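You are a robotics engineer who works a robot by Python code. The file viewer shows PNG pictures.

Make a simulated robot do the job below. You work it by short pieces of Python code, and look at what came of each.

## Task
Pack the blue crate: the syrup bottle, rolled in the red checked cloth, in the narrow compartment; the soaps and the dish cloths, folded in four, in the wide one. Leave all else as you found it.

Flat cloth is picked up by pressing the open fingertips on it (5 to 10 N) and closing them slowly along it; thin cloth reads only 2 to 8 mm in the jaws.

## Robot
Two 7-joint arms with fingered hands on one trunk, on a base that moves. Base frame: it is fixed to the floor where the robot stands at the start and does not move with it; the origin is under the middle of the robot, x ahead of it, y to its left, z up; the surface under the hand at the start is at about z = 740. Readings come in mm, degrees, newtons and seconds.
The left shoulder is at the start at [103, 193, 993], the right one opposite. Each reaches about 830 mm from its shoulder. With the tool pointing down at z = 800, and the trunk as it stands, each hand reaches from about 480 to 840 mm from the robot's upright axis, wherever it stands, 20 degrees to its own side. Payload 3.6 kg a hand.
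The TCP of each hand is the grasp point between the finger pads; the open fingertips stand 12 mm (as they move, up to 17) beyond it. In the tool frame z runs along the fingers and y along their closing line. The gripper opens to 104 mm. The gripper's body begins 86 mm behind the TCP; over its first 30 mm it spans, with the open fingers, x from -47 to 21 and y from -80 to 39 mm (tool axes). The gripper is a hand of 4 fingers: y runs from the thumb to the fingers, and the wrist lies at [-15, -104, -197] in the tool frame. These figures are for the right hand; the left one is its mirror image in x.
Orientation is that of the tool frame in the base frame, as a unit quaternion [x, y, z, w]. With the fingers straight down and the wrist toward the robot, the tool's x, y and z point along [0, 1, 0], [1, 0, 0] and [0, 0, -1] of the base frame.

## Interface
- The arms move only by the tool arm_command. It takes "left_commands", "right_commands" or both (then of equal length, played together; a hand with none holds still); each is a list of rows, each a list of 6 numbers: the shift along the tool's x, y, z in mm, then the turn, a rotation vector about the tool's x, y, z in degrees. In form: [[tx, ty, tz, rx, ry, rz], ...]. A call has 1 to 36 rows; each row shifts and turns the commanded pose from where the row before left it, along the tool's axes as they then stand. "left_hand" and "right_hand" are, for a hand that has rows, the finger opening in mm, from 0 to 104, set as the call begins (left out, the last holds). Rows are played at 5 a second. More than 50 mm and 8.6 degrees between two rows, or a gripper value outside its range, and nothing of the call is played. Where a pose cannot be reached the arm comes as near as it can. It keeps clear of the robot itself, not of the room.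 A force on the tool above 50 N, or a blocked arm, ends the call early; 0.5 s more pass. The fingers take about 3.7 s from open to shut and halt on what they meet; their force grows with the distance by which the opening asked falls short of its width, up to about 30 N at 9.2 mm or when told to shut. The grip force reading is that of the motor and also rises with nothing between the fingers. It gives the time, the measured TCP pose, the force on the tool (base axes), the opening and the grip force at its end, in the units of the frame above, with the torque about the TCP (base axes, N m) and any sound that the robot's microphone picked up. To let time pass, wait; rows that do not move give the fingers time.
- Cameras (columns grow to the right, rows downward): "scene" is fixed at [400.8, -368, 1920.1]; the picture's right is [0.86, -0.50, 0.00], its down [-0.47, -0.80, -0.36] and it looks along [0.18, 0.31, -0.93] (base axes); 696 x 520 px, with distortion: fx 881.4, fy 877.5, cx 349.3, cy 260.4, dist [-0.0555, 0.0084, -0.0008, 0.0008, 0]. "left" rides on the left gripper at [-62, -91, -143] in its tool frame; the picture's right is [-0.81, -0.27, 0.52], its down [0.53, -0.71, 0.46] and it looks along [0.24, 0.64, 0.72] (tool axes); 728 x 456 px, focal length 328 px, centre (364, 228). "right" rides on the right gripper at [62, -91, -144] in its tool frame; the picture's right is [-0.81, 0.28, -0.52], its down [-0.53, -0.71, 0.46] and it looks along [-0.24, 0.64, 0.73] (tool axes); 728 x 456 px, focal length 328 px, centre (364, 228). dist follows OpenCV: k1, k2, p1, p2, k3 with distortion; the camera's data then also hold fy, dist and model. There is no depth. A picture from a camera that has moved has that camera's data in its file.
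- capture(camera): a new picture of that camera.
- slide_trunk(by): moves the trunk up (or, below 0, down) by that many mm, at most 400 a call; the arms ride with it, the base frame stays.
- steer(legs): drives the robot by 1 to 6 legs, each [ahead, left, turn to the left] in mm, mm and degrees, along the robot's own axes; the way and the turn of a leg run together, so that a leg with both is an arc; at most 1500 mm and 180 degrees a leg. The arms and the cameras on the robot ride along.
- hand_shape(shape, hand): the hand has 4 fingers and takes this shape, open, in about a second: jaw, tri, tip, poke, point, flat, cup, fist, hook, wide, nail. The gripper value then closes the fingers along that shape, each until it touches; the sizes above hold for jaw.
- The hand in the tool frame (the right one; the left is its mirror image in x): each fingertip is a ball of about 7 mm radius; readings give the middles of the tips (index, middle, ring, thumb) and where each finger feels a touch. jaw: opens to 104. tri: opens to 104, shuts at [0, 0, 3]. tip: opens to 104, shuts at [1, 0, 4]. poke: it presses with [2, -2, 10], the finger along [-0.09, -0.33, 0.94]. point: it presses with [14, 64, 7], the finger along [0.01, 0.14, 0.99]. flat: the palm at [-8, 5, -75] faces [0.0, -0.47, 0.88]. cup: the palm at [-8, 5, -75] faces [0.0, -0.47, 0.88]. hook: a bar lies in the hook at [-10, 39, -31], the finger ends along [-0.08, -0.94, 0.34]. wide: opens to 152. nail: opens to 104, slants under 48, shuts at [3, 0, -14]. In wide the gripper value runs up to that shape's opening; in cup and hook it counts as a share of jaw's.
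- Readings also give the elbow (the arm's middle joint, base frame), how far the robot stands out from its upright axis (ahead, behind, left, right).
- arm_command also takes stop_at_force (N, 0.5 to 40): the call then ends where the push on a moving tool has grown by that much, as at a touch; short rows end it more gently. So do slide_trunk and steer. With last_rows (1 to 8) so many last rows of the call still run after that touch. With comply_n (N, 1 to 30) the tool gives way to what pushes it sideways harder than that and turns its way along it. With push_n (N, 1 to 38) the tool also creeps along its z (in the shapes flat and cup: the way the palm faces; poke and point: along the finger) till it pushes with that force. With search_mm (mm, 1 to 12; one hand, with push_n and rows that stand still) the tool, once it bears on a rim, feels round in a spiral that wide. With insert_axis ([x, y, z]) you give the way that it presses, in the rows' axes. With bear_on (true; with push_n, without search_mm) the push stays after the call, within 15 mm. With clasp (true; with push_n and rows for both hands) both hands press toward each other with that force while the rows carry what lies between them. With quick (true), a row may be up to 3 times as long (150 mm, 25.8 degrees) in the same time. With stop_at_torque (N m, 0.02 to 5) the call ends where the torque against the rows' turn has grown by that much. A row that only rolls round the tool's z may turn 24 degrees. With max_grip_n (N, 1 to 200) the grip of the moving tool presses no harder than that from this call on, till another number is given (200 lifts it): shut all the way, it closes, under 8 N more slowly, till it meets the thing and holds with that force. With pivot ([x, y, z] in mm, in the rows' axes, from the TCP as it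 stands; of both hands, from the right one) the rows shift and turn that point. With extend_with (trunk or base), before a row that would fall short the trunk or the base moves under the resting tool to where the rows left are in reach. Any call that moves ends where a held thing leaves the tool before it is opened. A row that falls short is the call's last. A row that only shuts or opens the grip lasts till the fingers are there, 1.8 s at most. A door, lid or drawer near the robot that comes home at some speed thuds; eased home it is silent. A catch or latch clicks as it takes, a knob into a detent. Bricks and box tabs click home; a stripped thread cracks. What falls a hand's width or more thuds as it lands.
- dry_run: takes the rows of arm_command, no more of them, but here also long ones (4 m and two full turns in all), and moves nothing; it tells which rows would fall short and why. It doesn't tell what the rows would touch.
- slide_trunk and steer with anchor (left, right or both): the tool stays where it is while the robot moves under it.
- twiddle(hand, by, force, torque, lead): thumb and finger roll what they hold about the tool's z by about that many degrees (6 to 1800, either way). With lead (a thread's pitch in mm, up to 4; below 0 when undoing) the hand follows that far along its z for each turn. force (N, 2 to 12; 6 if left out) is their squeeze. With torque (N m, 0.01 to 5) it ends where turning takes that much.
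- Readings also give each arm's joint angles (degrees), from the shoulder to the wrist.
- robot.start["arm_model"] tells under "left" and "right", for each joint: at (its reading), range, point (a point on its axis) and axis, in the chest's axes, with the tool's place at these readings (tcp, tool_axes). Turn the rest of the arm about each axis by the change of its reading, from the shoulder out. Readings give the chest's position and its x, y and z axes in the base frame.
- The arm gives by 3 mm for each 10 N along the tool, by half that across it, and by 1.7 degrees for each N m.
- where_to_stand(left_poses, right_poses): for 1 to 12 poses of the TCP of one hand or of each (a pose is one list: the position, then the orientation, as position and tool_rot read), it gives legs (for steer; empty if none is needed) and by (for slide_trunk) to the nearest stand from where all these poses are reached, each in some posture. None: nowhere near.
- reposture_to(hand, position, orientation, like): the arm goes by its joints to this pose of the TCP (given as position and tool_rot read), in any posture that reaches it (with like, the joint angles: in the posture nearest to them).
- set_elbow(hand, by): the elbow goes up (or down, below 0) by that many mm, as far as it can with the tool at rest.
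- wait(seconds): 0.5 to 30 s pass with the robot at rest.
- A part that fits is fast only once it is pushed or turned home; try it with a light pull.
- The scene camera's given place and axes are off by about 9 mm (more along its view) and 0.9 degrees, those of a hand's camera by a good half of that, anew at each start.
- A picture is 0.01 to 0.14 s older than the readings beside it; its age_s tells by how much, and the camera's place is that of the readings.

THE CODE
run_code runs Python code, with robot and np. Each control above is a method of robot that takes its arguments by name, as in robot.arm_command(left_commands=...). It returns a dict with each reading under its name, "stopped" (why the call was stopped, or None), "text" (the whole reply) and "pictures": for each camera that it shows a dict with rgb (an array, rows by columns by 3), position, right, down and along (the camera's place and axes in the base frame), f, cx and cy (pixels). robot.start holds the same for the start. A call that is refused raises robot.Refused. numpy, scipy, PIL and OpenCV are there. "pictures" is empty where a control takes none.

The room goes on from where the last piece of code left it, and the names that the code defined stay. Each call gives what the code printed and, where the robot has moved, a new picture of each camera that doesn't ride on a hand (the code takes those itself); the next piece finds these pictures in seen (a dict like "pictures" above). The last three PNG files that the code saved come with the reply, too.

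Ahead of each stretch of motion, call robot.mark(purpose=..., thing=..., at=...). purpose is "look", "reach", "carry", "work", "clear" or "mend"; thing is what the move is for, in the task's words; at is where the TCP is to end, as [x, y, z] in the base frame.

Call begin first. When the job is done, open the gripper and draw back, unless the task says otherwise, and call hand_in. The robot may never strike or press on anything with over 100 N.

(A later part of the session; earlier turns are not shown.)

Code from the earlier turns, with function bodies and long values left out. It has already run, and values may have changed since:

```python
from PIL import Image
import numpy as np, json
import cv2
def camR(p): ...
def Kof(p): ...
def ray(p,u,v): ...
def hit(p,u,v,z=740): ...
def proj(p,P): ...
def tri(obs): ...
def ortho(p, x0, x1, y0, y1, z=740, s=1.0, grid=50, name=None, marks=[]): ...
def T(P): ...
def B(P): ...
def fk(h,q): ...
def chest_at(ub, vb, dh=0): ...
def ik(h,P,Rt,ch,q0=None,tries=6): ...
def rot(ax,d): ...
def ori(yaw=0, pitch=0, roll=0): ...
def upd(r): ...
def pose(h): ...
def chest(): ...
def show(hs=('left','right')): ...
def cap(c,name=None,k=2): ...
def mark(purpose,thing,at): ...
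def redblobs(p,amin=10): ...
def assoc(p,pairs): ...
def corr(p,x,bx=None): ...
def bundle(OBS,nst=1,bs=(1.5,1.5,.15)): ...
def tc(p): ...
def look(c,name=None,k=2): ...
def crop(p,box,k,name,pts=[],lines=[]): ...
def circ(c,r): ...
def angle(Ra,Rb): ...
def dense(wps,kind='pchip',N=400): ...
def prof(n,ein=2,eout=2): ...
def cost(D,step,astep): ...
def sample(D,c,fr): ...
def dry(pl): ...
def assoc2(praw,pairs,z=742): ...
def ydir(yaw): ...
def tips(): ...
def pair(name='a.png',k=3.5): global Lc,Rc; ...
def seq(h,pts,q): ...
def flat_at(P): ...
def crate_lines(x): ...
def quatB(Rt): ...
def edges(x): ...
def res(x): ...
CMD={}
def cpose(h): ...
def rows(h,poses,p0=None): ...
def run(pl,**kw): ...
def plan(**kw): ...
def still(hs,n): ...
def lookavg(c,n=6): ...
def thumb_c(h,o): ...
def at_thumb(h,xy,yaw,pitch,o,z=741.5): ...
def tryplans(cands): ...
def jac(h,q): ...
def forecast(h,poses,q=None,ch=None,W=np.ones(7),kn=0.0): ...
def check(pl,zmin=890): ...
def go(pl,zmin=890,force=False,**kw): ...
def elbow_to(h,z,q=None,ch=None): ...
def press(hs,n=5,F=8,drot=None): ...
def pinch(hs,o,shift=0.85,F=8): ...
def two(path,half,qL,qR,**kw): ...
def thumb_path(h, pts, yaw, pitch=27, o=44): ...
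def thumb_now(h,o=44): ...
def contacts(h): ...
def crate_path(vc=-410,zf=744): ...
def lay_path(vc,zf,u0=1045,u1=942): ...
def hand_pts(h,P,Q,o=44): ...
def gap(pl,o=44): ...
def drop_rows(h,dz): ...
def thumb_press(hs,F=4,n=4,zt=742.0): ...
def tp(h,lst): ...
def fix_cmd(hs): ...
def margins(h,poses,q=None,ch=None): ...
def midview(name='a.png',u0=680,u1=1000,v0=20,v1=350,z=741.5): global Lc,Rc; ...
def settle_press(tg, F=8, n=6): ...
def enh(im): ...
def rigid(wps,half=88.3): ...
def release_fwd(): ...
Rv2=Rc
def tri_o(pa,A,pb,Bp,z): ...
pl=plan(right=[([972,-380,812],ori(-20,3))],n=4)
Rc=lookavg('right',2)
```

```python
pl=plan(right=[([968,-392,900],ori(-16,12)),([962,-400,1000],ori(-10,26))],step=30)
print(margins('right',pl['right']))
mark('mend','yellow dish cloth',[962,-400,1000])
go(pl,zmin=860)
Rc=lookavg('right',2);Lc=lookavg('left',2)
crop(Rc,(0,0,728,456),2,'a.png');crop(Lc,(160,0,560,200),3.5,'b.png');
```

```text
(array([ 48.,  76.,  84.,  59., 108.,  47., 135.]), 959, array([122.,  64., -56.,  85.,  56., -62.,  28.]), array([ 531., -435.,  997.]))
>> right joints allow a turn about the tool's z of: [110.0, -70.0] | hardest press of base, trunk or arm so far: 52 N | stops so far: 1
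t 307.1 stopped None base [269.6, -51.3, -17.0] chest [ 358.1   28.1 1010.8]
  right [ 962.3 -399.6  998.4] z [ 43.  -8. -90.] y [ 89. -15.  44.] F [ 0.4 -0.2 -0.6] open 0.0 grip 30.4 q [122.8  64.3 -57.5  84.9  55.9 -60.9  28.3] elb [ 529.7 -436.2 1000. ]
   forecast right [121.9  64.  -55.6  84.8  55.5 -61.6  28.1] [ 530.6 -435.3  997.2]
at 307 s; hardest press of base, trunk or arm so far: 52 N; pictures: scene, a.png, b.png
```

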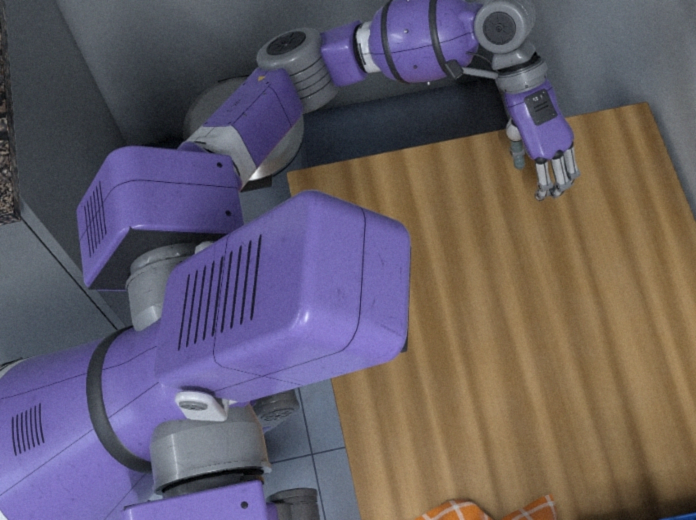

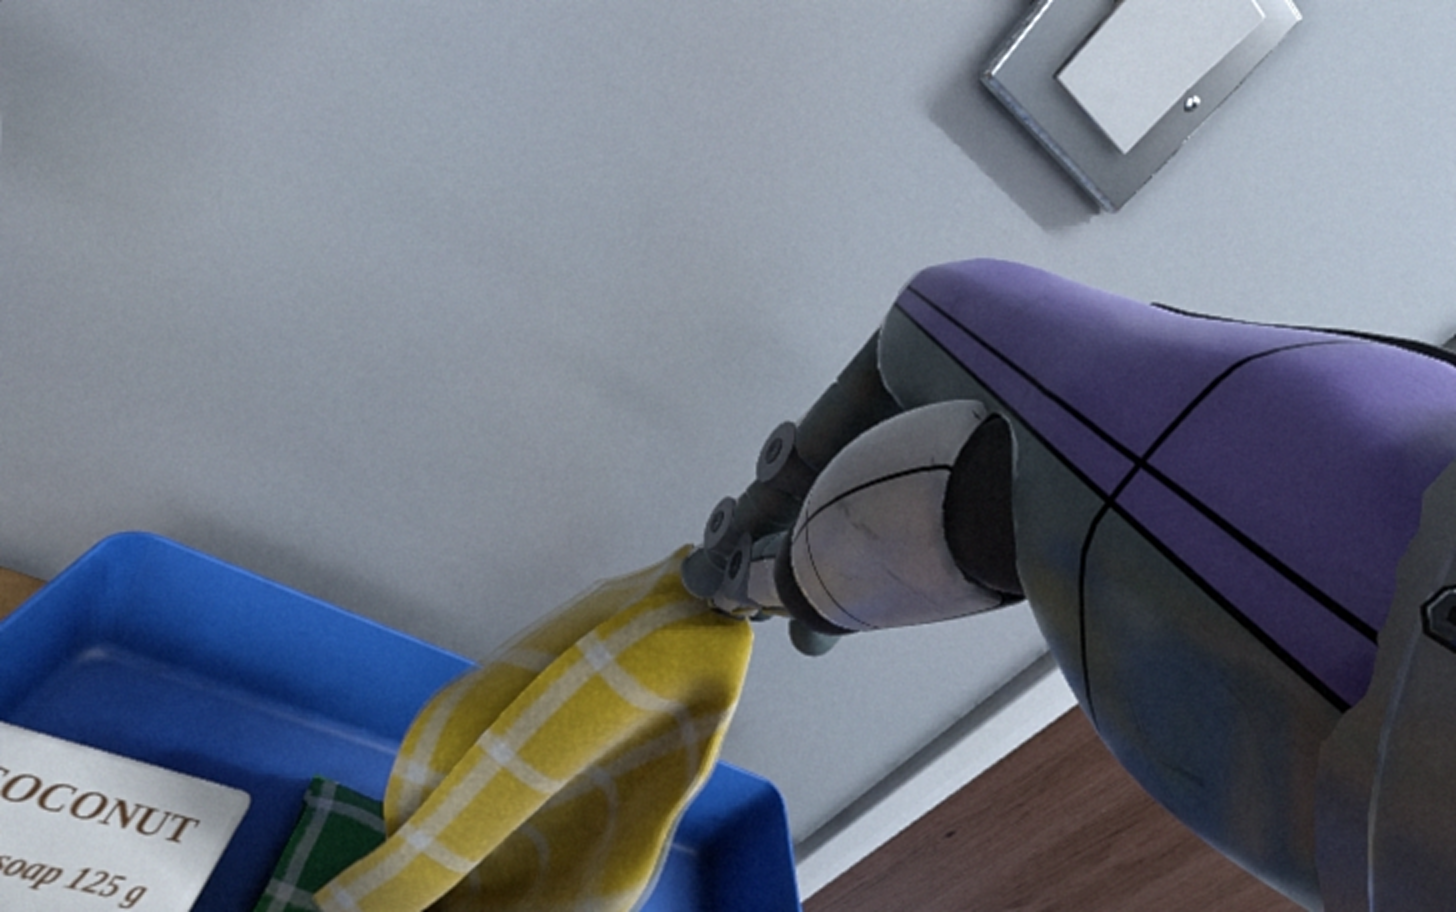

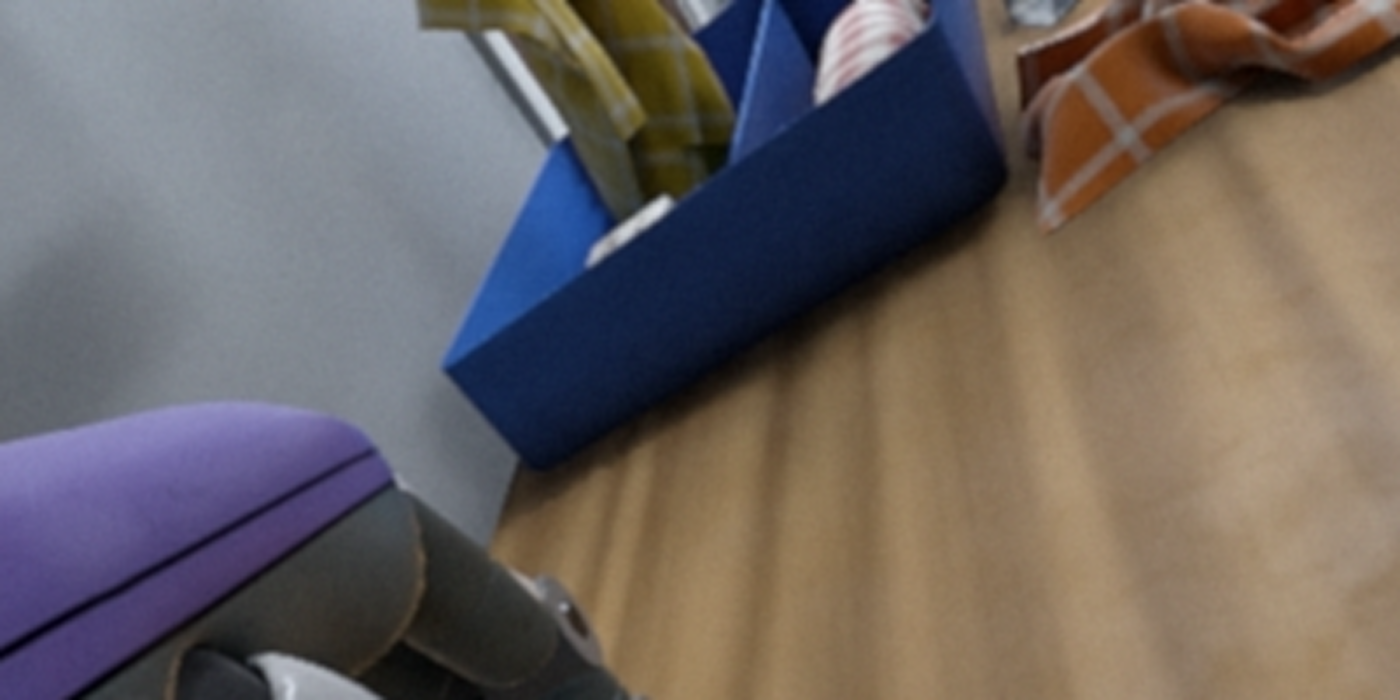

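```python
pl=plan(right=[([950,-398,1100],ori(-5,36)),([935,-350,1150],ori(3,40)),([900,-170,1150],ori(20,38)),([880,-60,1110],ori(32,32))],step=38,eout=3)
print(margins('right',pl['right']))
mark('mend','yellow dish cloth',[880,-60,1110])
go(pl,zmin=860)
Rc=lookavg('right',2);Lc=lookavg('left',2)
crop(Rc,(0,0,728,456),2,'a.png');crop(Lc,(0,0,728,456),2,'b.png');
S=lookavg('scene',2);crop(S,(400,220,696,520),4,'c.png');
```

```text
(array([ 35.,  68.,  90.,  40.,  92.,  49., 143.]), 1003, array([134.,  45., -54., 104.,  72., -66.,  29.]), array([ 607., -368., 1041.]))
>> right joints allow a turn about the tool's z of: [150.0, -110.0] | hardest press of base, trunk or arm so far: 52 N | stops so far: 1
t 311.2 stopped None base [269.6, -51.3, -17.0] chest [ 358.    28.2 1011.2]
  right [ 879.9  -59.4 1106.6] z [ 45.  28. -85.] y [72. 45. 53.] F [ 0.4  0.  -0.3] open 0.0 grip 30.3 q [132.8  44.3 -53.1 104.3  71.  -67.   29.1] elb [ 608.9 -367.  1036. ]
   forecast right [134.1  44.6 -54.2 103.8  71.9 -66.5  28.9] [ 607.2 -368.2 1040.8]
at 313 s; hardest press of base, trunk or arm so far: 52 N; pictures: scene, a.png, b.png, c.png
```

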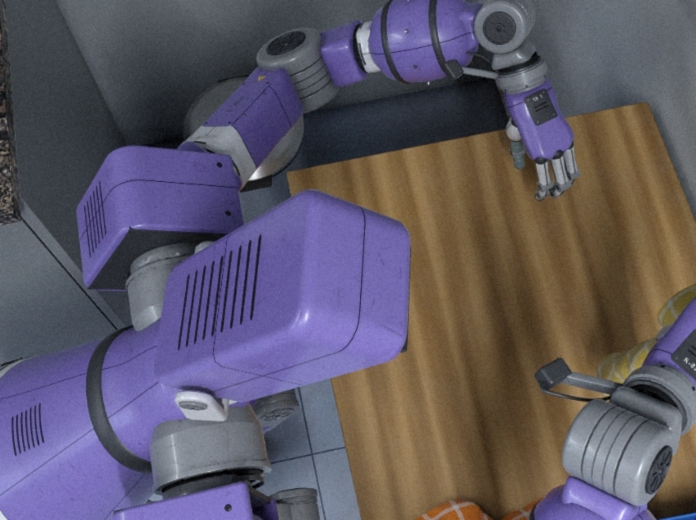

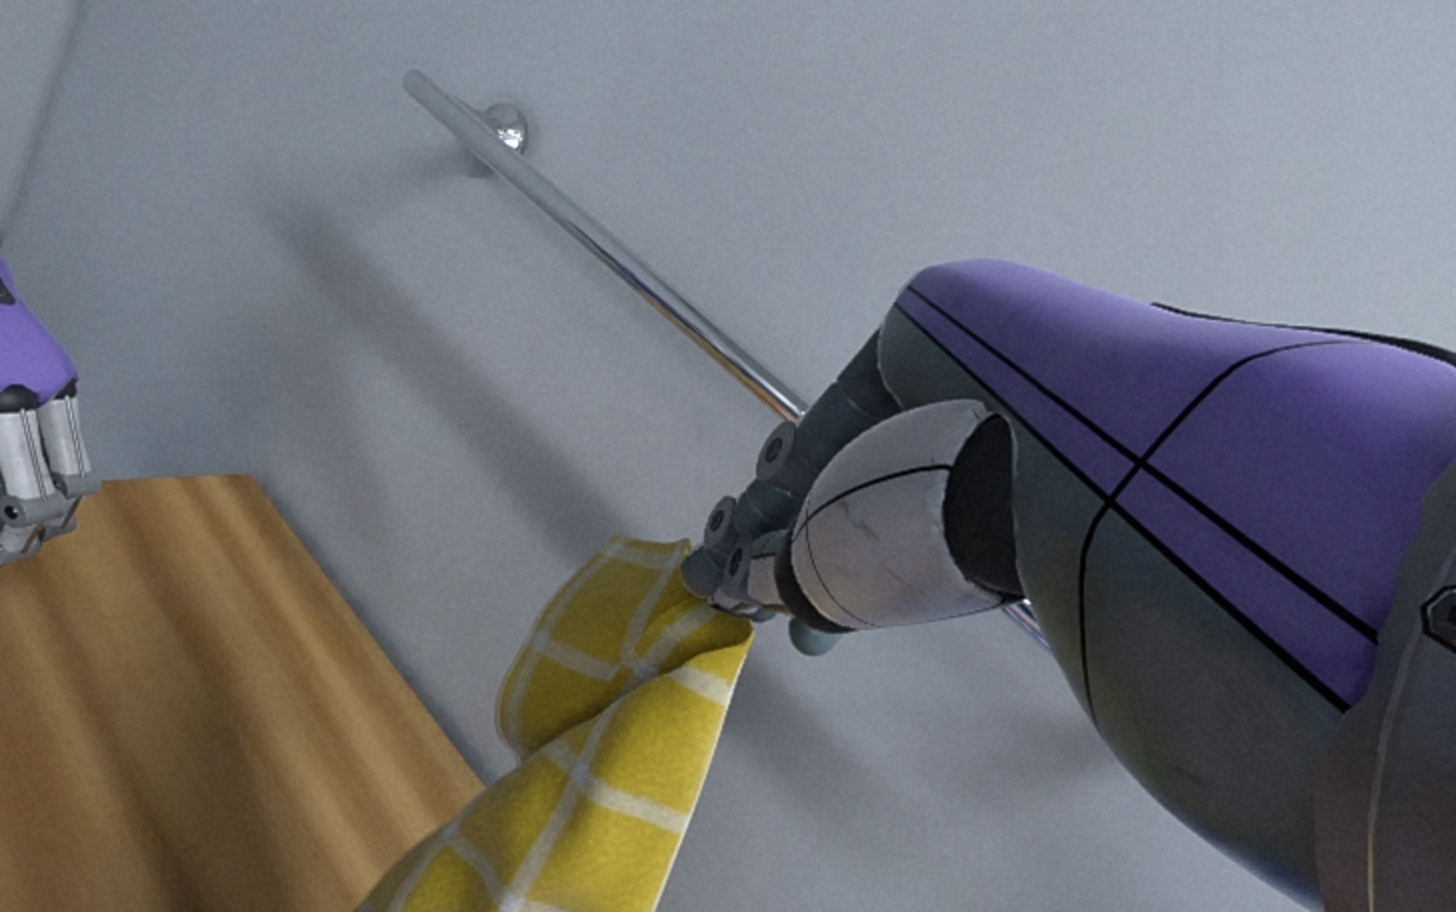

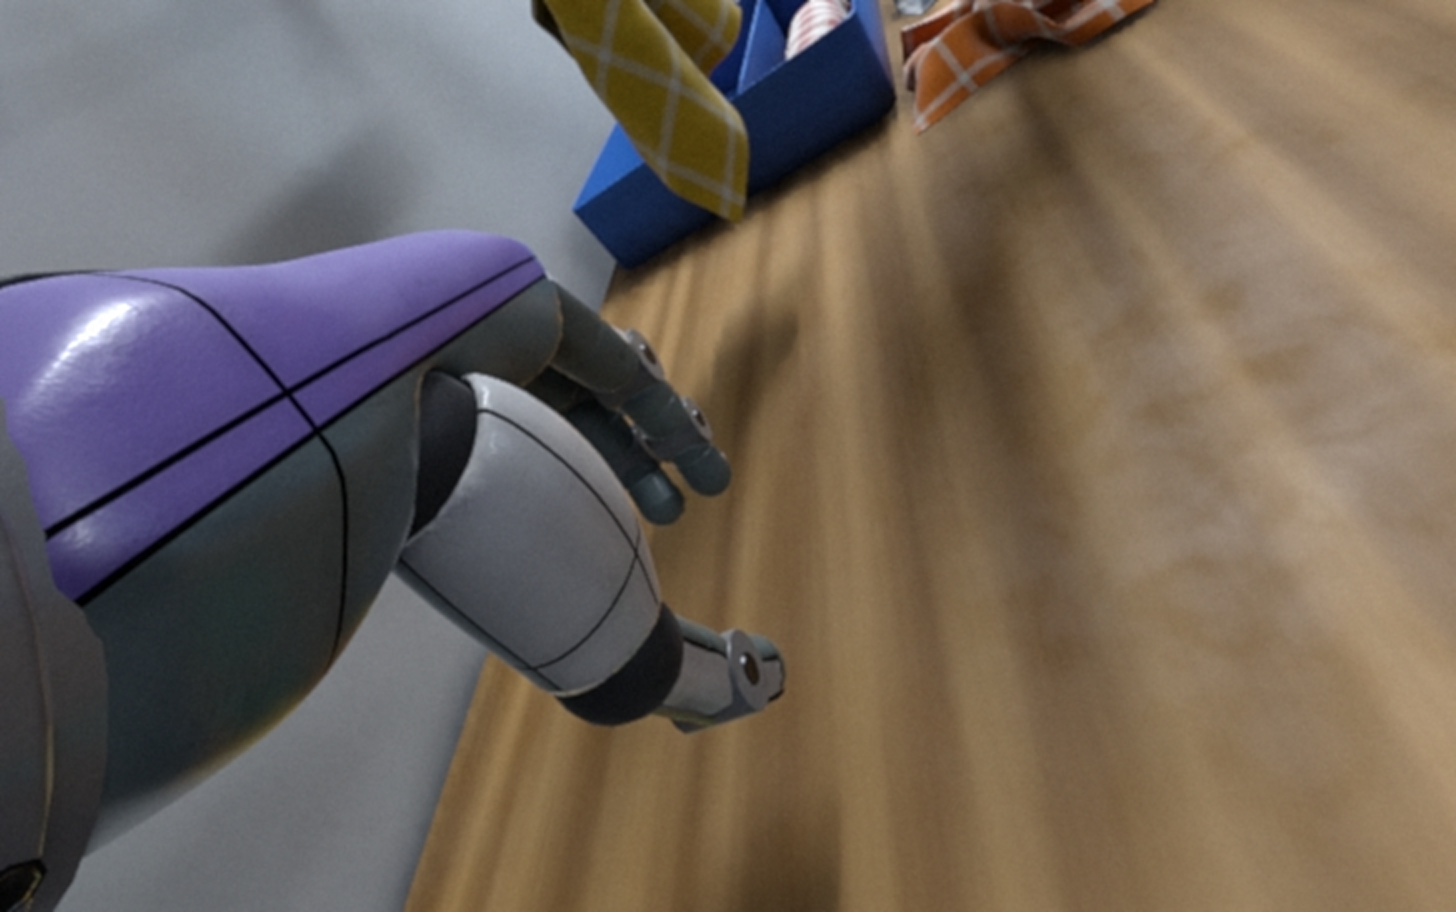

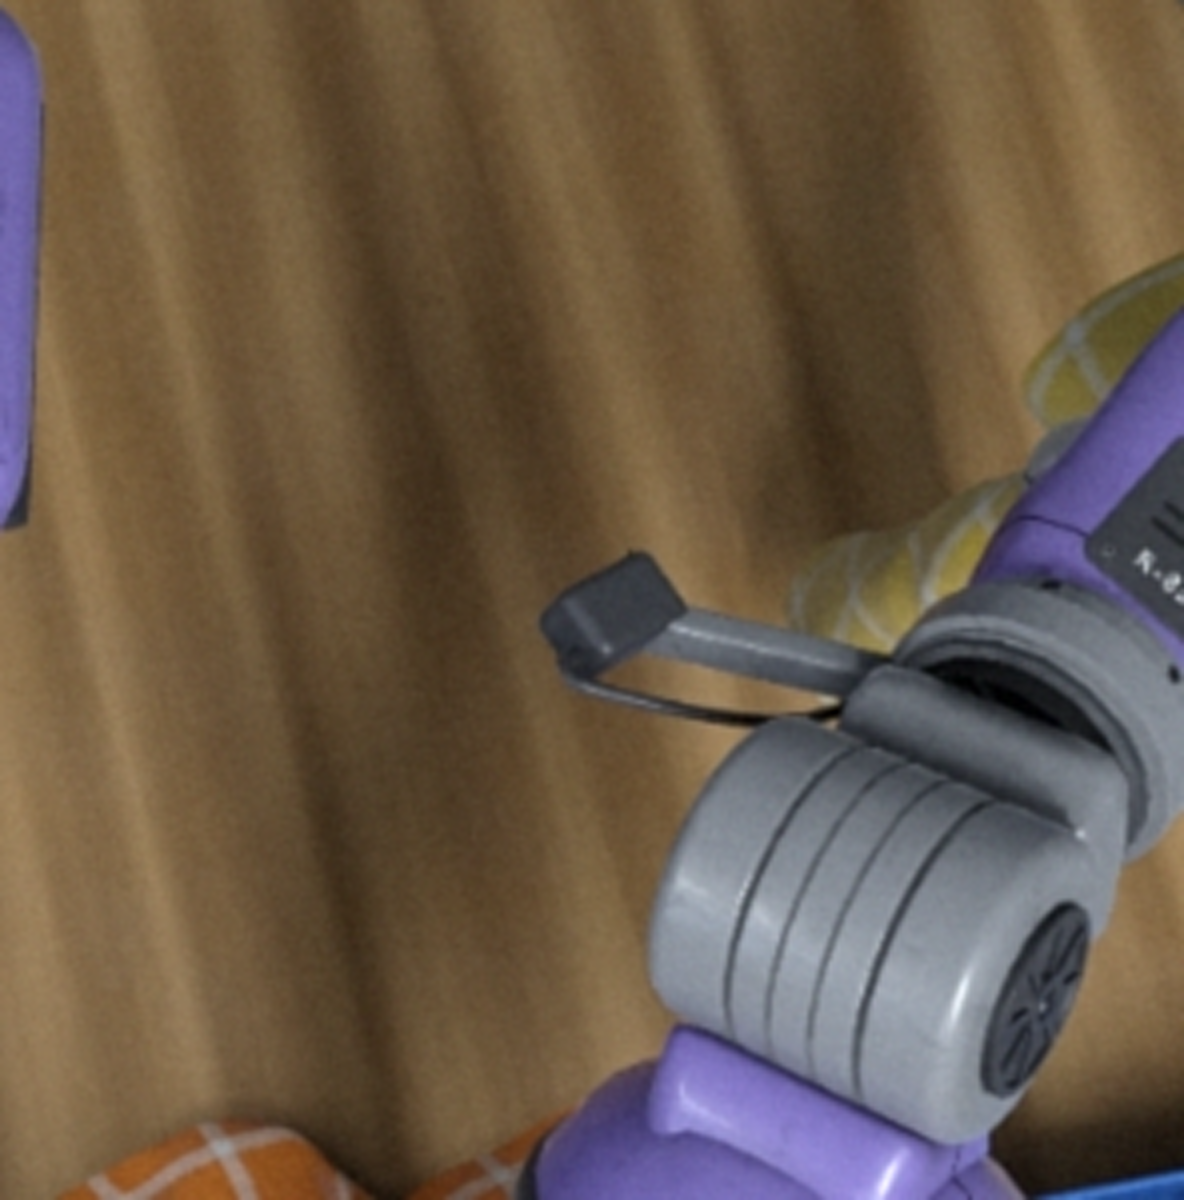

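```python
CMD.pop('left',None)
for P_,y,p in [([850,160,930],-75,45),([850,160,930],-90,45),([830,140,930],-65,45)]:
    pl=plan(left=[(P_,ori(y,p))],step=30)
    print(P_,y,p,margins('left',pl['left']))
```

```text
[850, 160, 930] -75 45 (array([ 75.,  68., 113.,  52.,  44.,  32., 121.]), 860, array([ 84.,  45., -21.,  92., 120., -66., -51.]), array([561., 432., 860.]))
[850, 160, 930] -90 45 (array([ 74.,  60., 113.,  60.,  38.,  30., 111.]), 878, array([ 94.,  37., -25.,  74., 126., -85., -61.]), array([602., 400., 878.]))
[830, 140, 930] -65 45 (array([ 75.,  74., 113.,  35.,  53.,  33., 124.]), 857, array([ 77.,  51., -21., 109., 110., -50., -37.]), array([527., 455., 857.]))
at 313 s; hardest press of base, trunk or arm so far: 52 N; pictures: none, as the robot has not moved
```

```python
q=elbow_to('left',1000); print(np.round(q))
pl=plan(left=[([850,160,930],ori(-78,45))],step=30)
print(margins('left',pl['left'],q=q))
mark('mend','yellow dish cloth',[850,160,930])
r=upd(robot.set_elbow(hand='left',by=95)); CMD.pop('left',None); show(['left'])
pl=plan(left=[([850,160,930],ori(-78,45))],step=30)
go(pl,zmin=860)
Lc=lookavg('left',3);Rc=lookavg('right',2)
crop(Lc,(0,0,728,456),2,'b.png');
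```

```text
[127.  61. -86.  84. 130. -65. -60.]
(array([43., 83., 62., 55.,  6., 51., 97.]), 966, array([114.,  60., -71.,  89., 158., -53., -75.]), array([552., 477., 966.]))
t 315.0 stopped None base [269.5, -51.3, -17.0] chest [ 358.2   28.2 1010. ]
  left [850.3 249.8 845.3] z [  5. -20. -98.] y [ 26. -95.  20.] F [-0.2  0.4 -0.5] open 44.6 grip 0.0 q [128.5  61.2 -87.1  84.4 130.5 -64.4 -59.9] elb [ 552.   479.3 1001. ]
>> left joints allow a turn about the tool's z of: [120.0, -40.0] | hardest press of base, trunk or arm so far: 52 N | stops so far: 1
t 317.1 stopped None base [269.5, -51.3, -17.0] chest [ 357.9   28.2 1011.2]
  left [850.1 160.  930.2] z [ 14. -69. -71.] y [ 15. -69.  70.] F [-0.6  0.6 -1.3] open 44.6 grip 0.1 q [108.8  58.9 -62.9  88.4 152.  -54.5 -71.1] elb [553.7 473.6 951. ]
   forecast left [115.7  60.5 -72.8  88.7 158.7 -52.5 -75.9] [552.3 477.4 967.8]
at 317 s; hardest press of base, trunk or arm so far: 52 N; pictures: scene, b.png
```

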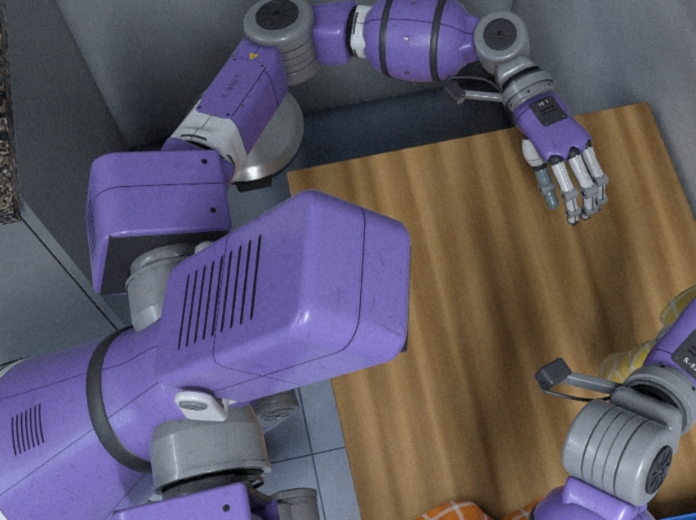

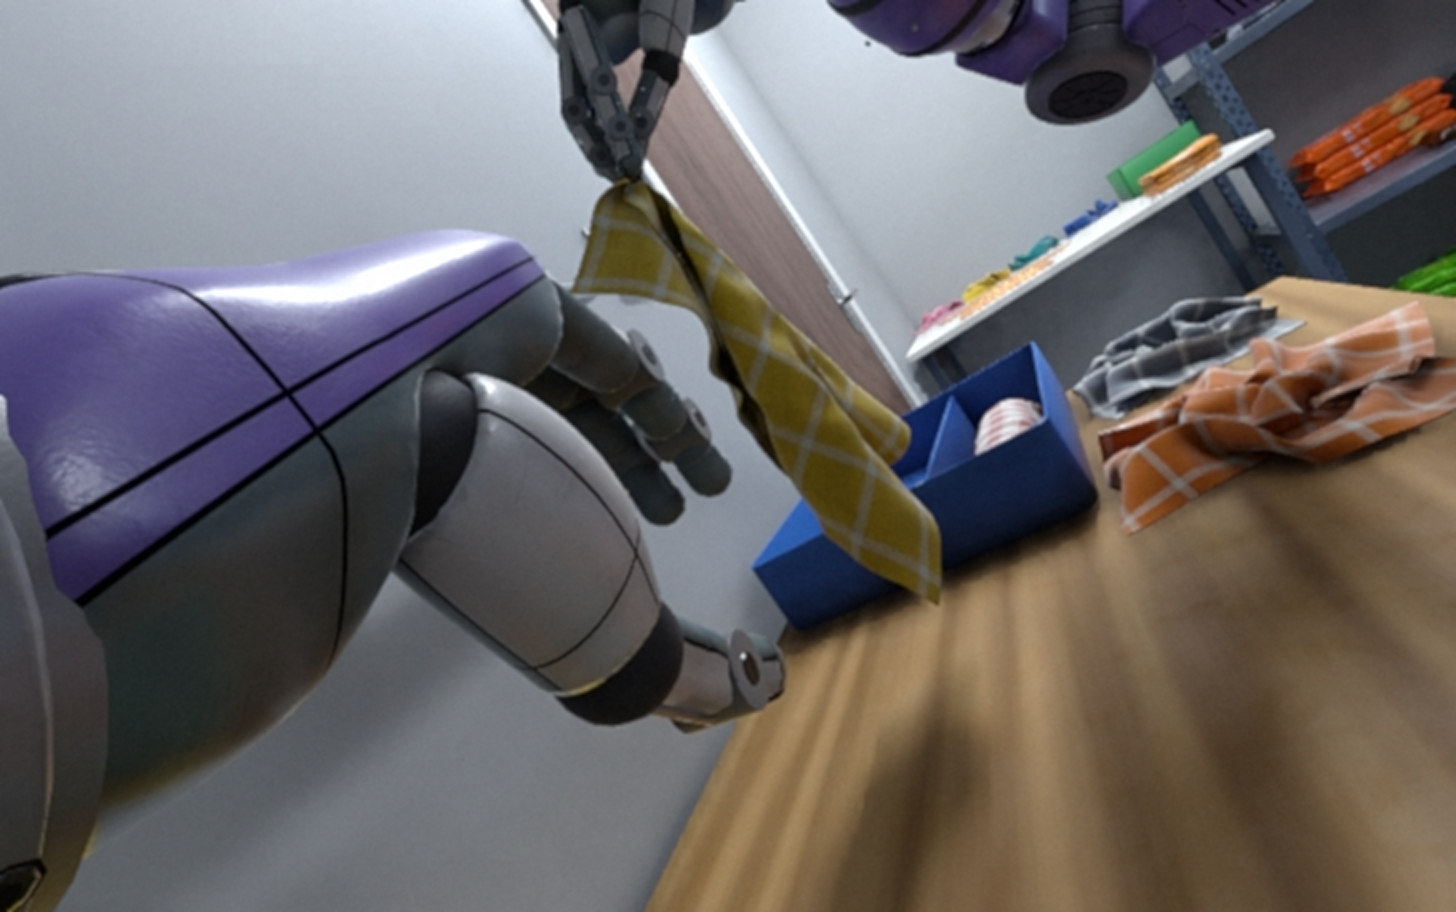

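```python
Lc=lookavg('left',8)
def upright(p,c,w,h,s,name=None,normal=None):
    # view on a vertical plane through c facing the camera
    c=np.array(c,float); n=np.array(p['position'])-c if normal is None else np.array(normal,float); n[2]=0; n/=np.linalg.norm(n)
    rgt=np.cross([0,0,1],n)
    xs=(np.arange(int(w*s))+.5)/s-w/2; zs=h/2-(np.arange(int(h*s))+.5)/s
    X,Z=np.meshgrid(xs,zs); P=c+X[...,None]*rgt+Z[...,None]*np.array([0,0,1.])
    uv=proj(p,P.reshape(-1,3)).astype(np.float32)
    im=cv2.remap(p['rgb'],uv[:,0].reshape(X.shape),uv[:,1].reshape(X.shape),cv2.INTER_CUBIC)
    im=enh(np.ascontiguousarray(im))
    for z in range(int((c[2]-h/2)//50+1)*50,int(c[2]+h/2),50):
        r=int((c[2]+h/2-z)*s); cv2.line(im,(0,r),(20,r),(0,255,255),1); cv2.putText(im,str(z),(22,r+4),0,0.45,(255,255,0),1)
    if name: Image.fromarray(im).save(name)
    return im,rgt
im,rgt=upright(Lc,(880,-55,945),240,380,3.2,'a.png'); print(rgt)
Image.fromarray(enh(crop(Lc,(270,70,490,310),5,None))).save('b.png')
```

```text
[-0.9 -0.3  0. ]
at 317 s; hardest press of base, trunk or arm so far: 52 N; pictures: a.png, b.png
```

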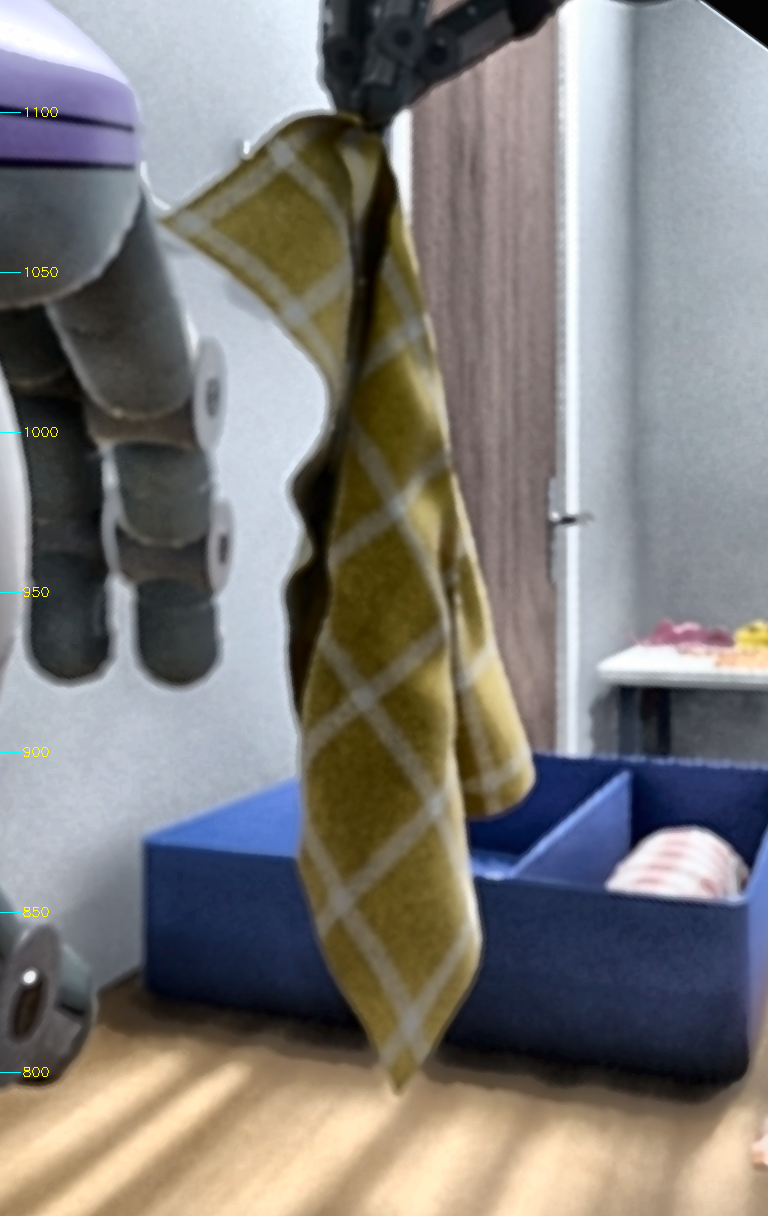

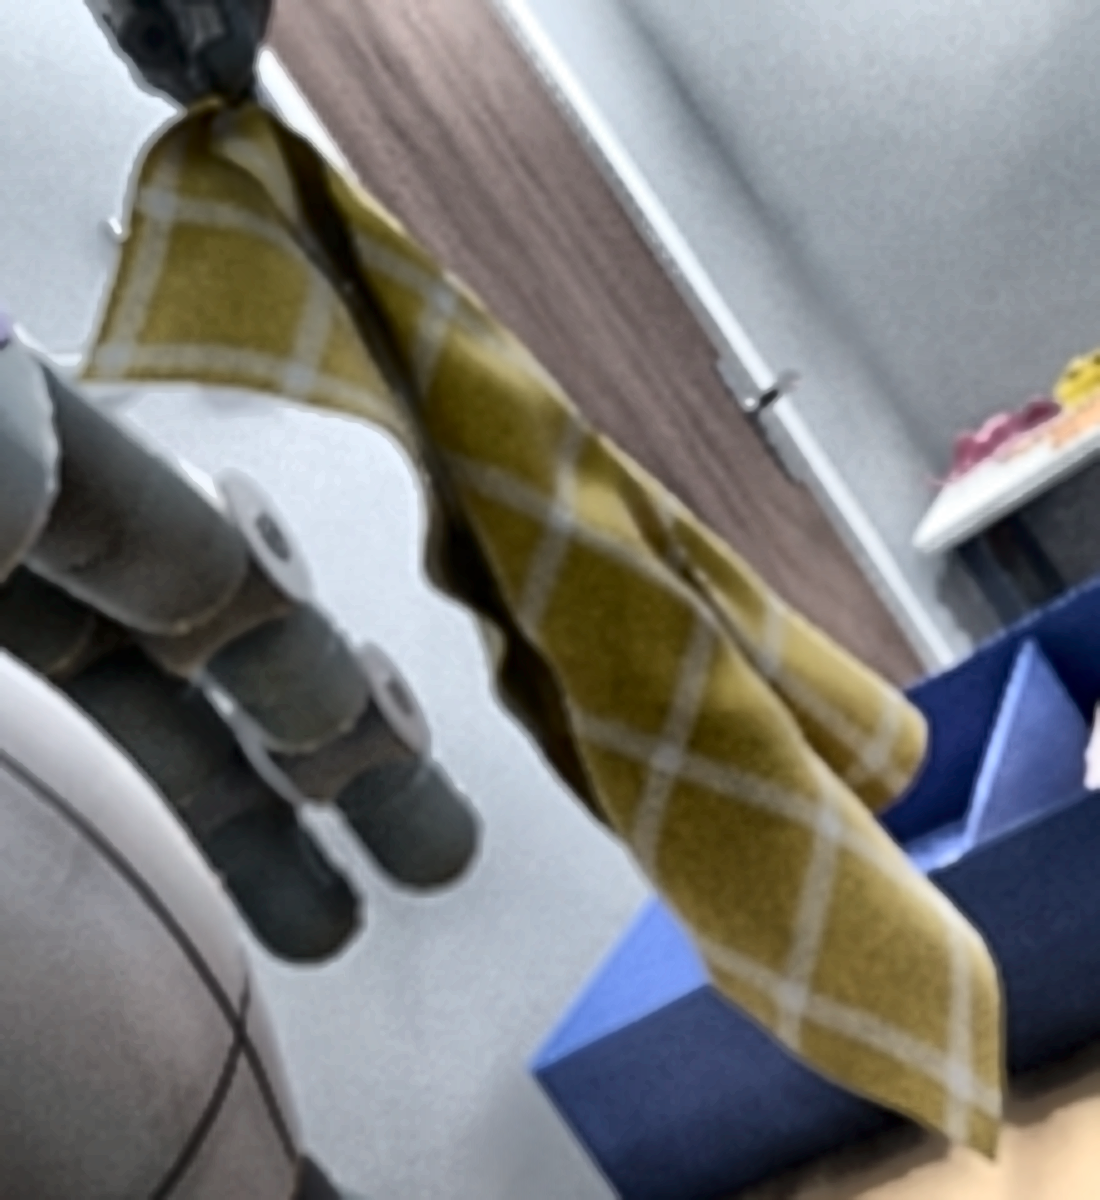

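```python
pl=plan(right=[([850,-45,1100],ori(105,28))],step=30,astep=7)
print(len(pl['right']),margins('right',pl['right']))
mark('mend','yellow dish cloth',[850,-45,1100])
go(pl,zmin=860)
import time
time.sleep(1.0)
Lc=lookavg('left',8)
im,rgt=upright(Lc,(848,-40,940),240,380,3.2,'a.png'); print(rgt)
Rc=lookavg('right',3); crop(Rc,(0,0,728,456),2,'b.png');
S=lookavg('scene',3);crop(S,(440,220,696,480),4,'c.png');
```

```text
13 (array([ 32.,  41.,  93.,  35.,  40.,   7., 113.]), 1023, array([ 138.,   18.,  -44.,   37.,  124., -108.,  -59.]), array([ 667., -241., 1073.]))
>> right joints allow a turn about the tool's z of: [180.0, 0.0] | hardest press of base, trunk or arm so far: 52 N | stops so far: 1
t 320.2 stopped None base [269.5, -51.3, -17.0] chest [ 357.8   28.  1011.2]
  right [ 849.1  -44.3 1097.6] z [-12.  45. -88.] y [-23.  85.  47.] F [-0.4 -0.   0.2] open 0.0 grip 30.5 q [ 137.2   17.2  -41.6   37.4  121.9 -108.2  -58. ] elb [ 668.4 -240.1 1069. ]
   forecast right [ 138.1   17.6  -44.1   36.6  123.9 -107.6  -58.6] [ 667.1 -241.4 1073. ]
[-1.  -0.3  0. ]
at 321 s; hardest press of base, trunk or arm so far: 52 N; pictures: scene, a.png, b.png, c.png
```

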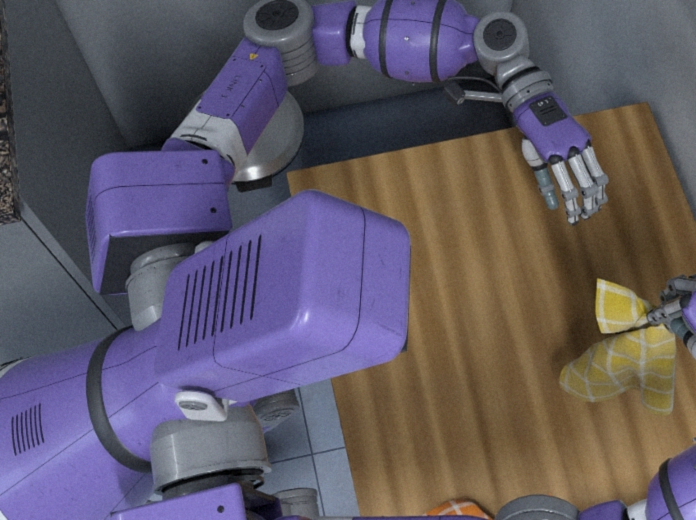

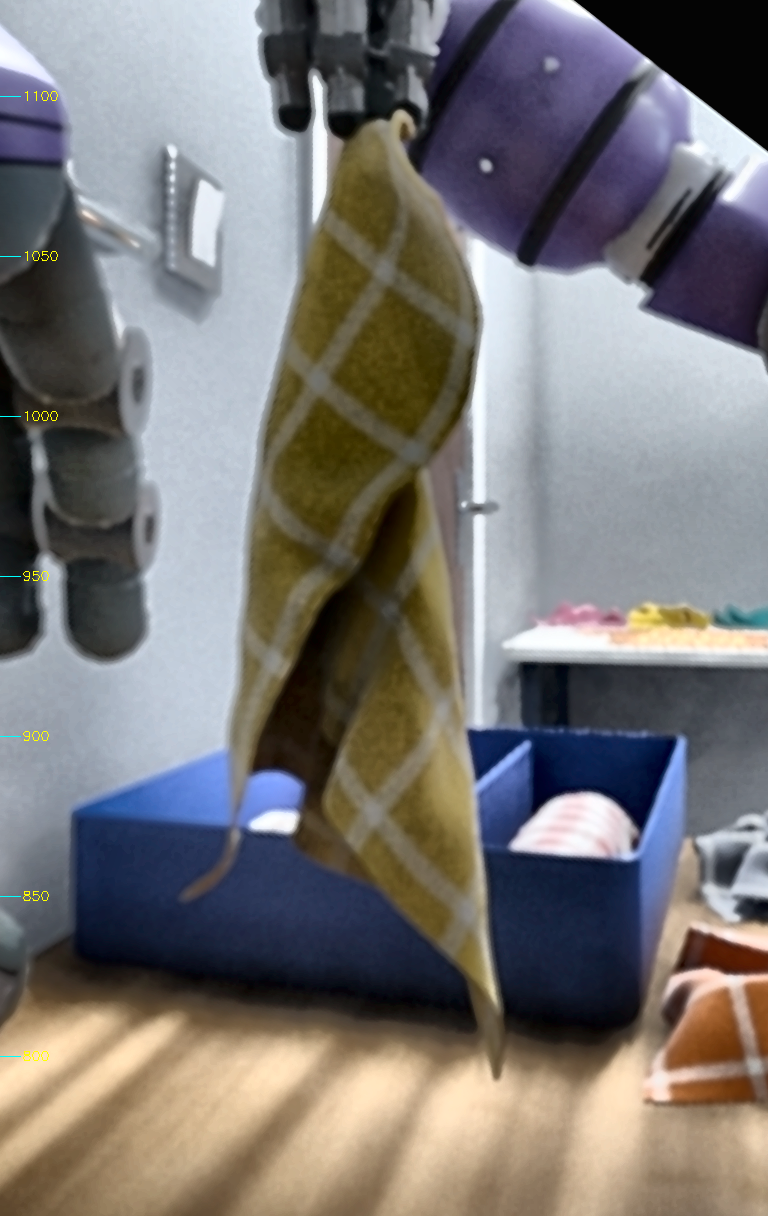

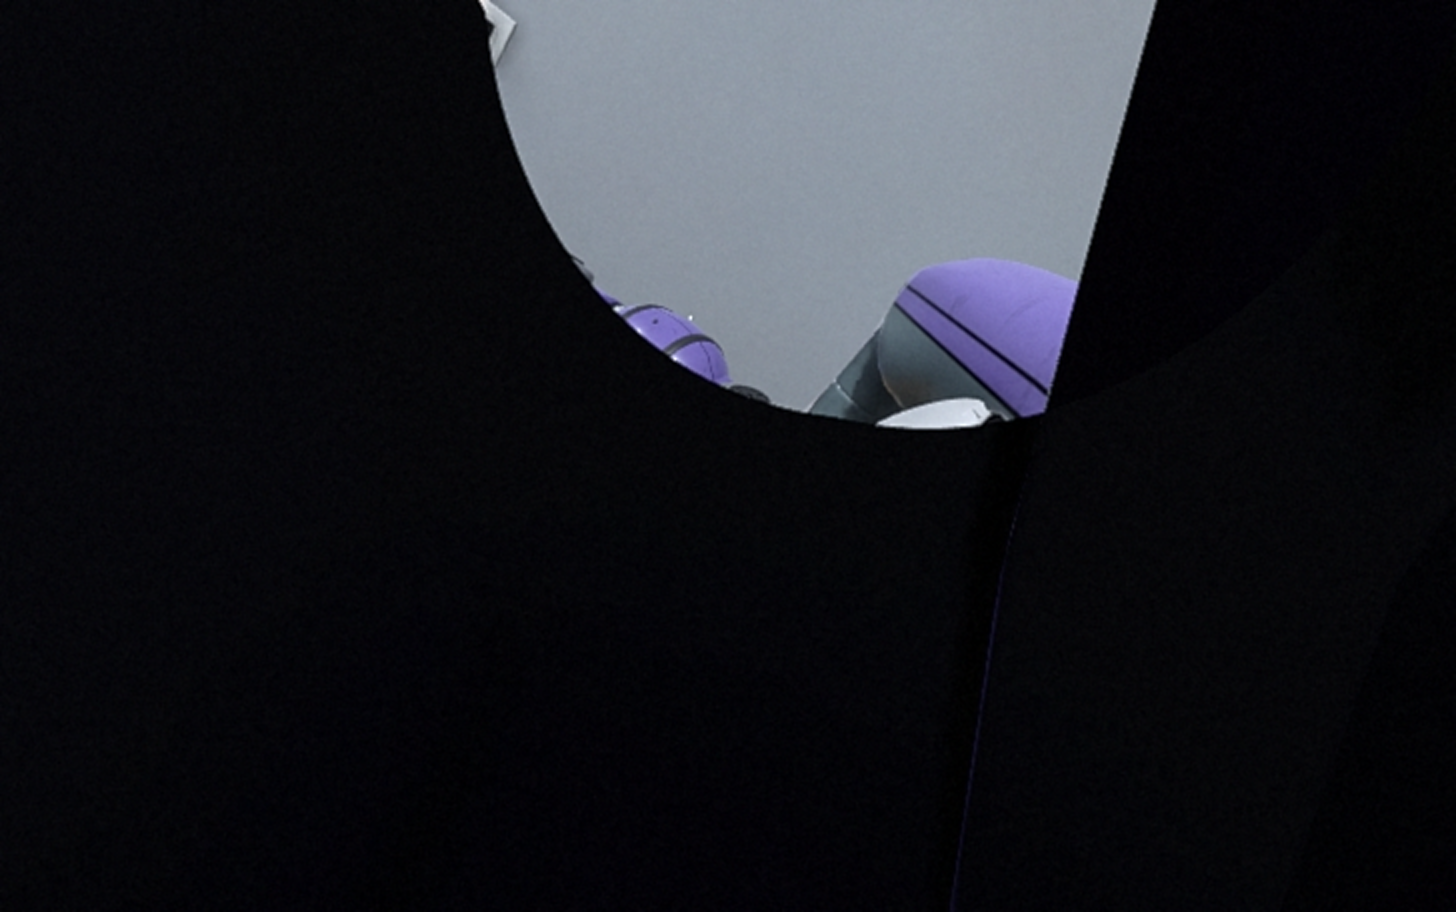

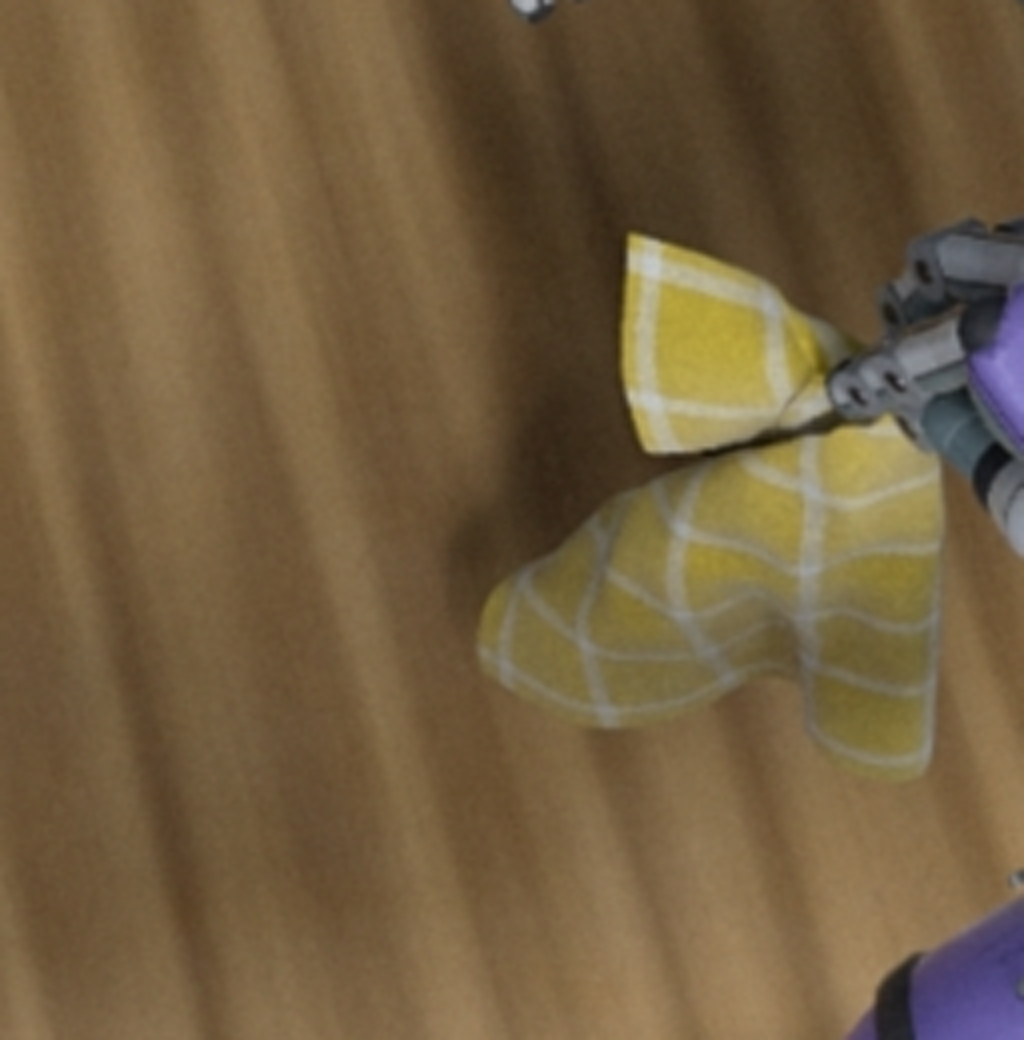

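```python
Lv1=Lc
c0=np.array([848,-40,940.])
def up2P(px,py,c,rg,w,h,s): return np.array(c,float)+(px/s-w/2)*rg+np.array([0,0,h/2-py/s])
P3=up2P(181,898,c0,rgt,240,380,3.2); P4=up2P(497,1078,c0,rgt,240,380,3.2); print(P3,P4,Lv1['position'])
uv3=proj(Lv1,[P3])[0]; uv4=proj(Lv1,[P4])[0]
o=np.array(Lv1['position']); 
crop(S,(440,220,696,480),4,'c.png',pts=[o+(P3-o)*t for t in (0.85,0.92,1,1.08,1.16,1.24)]+[o+(P4-o)*t for t in (0.85,0.92,1,1.08,1.16)])
Qg=ori(0,0,-65); print(np.round(Qg,2))
pl=plan(left=[([905,75,868],Qg)],step=30,astep=7.5)
print(len(pl['left']),margins('left',pl['left']))
```

```text
[909.4 -24.1 849.4] [813.8 -48.9 793.1] [758.3 306.3 959.9]
[[ 0.   1.   0. ]
 [ 0.4  0.  -0.9]
 [-0.9  0.  -0.4]]
14 (array([ 31.,  73.,  31.,  44.,   8.,  62., 102.]), 948, array([ 139.,   50., -116.,  100.,  156.,   -3.,   12.]), array([ 594.,  443., 1027.]))
at 321 s; hardest press of base, trunk or arm so far: 52 N; pictures: c.png
```

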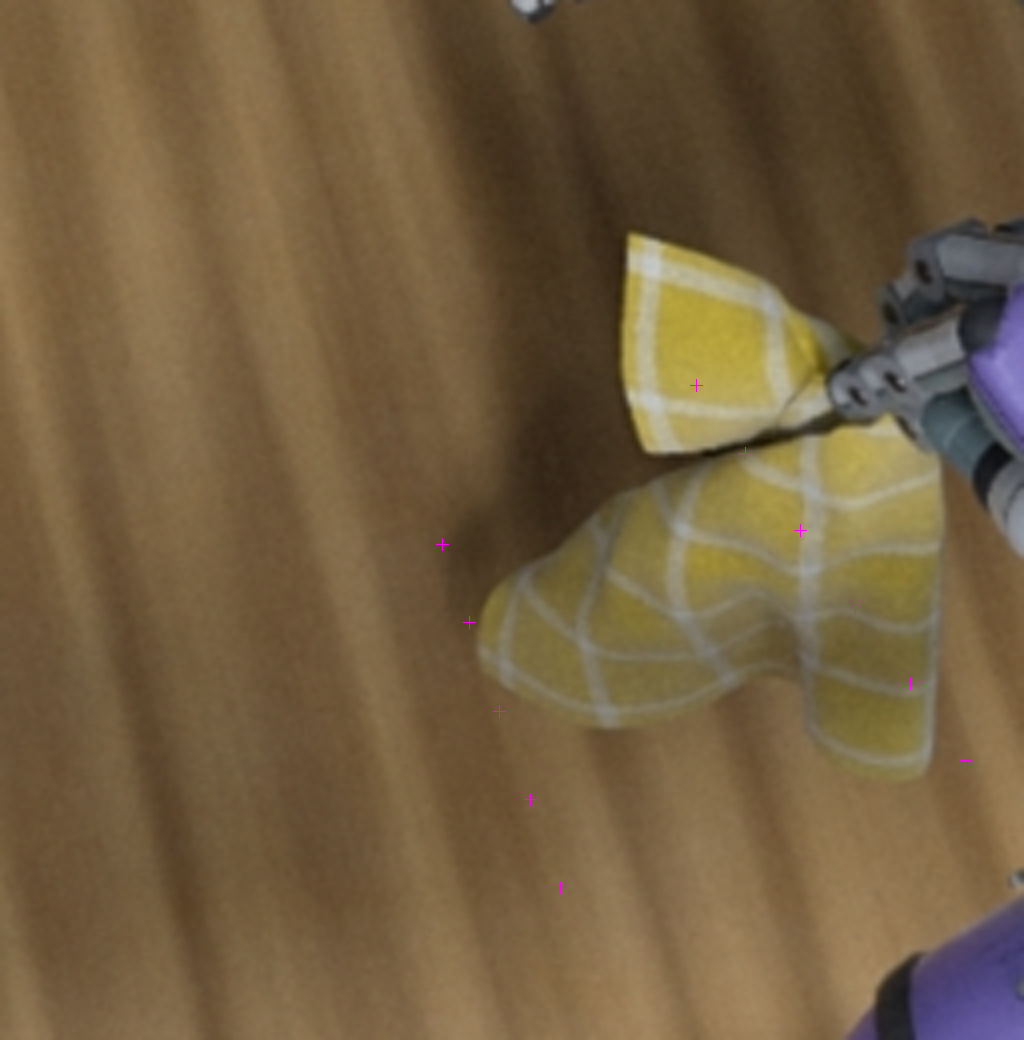

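```python
for y,p,rl in [(10,0,-45),(10,0,-35),(0,-10,-45),(15,-15,-45),(20,-10,-50)]:
    Qg=ori(y,p,rl); zz=Qg[:,2]
    Pg=np.array([900,-20,862.]); pre=Pg+np.array([-30,80,15])
    pl=plan(left=[(pre,Qg),(Pg,Qg)],step=30,astep=7.5)
    F=forecast('left',pl['left'])
    print(y,p,rl,len(pl['left']),margins('left',pl['left']),'j6max',round(max(f[0][5] for f in F)))
```

```text
10 0 -45 18 (array([15., 56., 26., 26., 12., 63., 49.]), 951, array([ 139.,   33., -105.,  105.,   47.,  -41.,  123.]), array([ 648.,  367., 1043.])) j6max -10
10 0 -35 18 (array([23., 52., 38., 26., 12., 63., 60.]), 952, array([ 140.,   29., -103.,  102.,   56.,  -50.,  112.]), array([ 656.,  346., 1054.])) j6max -18
0 -10 -45 17 (array([ 24.,  54.,  35.,  40.,  12.,  62., 103.]), 952, array([ 144.,   31., -112.,   91.,  101.,  -25.,   69.]), array([ 649.,  357., 1064.])) j6max -25
15 -15 -45 18 (array([19., 54., 32., 34., 12., 63., 71.]), 952, array([ 146.,   31., -114.,   96.,   80.,  -29.,  101.]), array([ 647.,  355., 1075.])) j6max -25
20 -10 -50 19 (array([ 8., 56., 15., 27., 12., 63., 41.]), 951, array([ 141.,   33., -110.,  104.,   50.,  -35.,  131.]), array([ 646.,  368., 1054.])) j6max -8
at 321 s; hardest press of base, trunk or arm so far: 52 N; pictures: none, as the robot has not moved
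```

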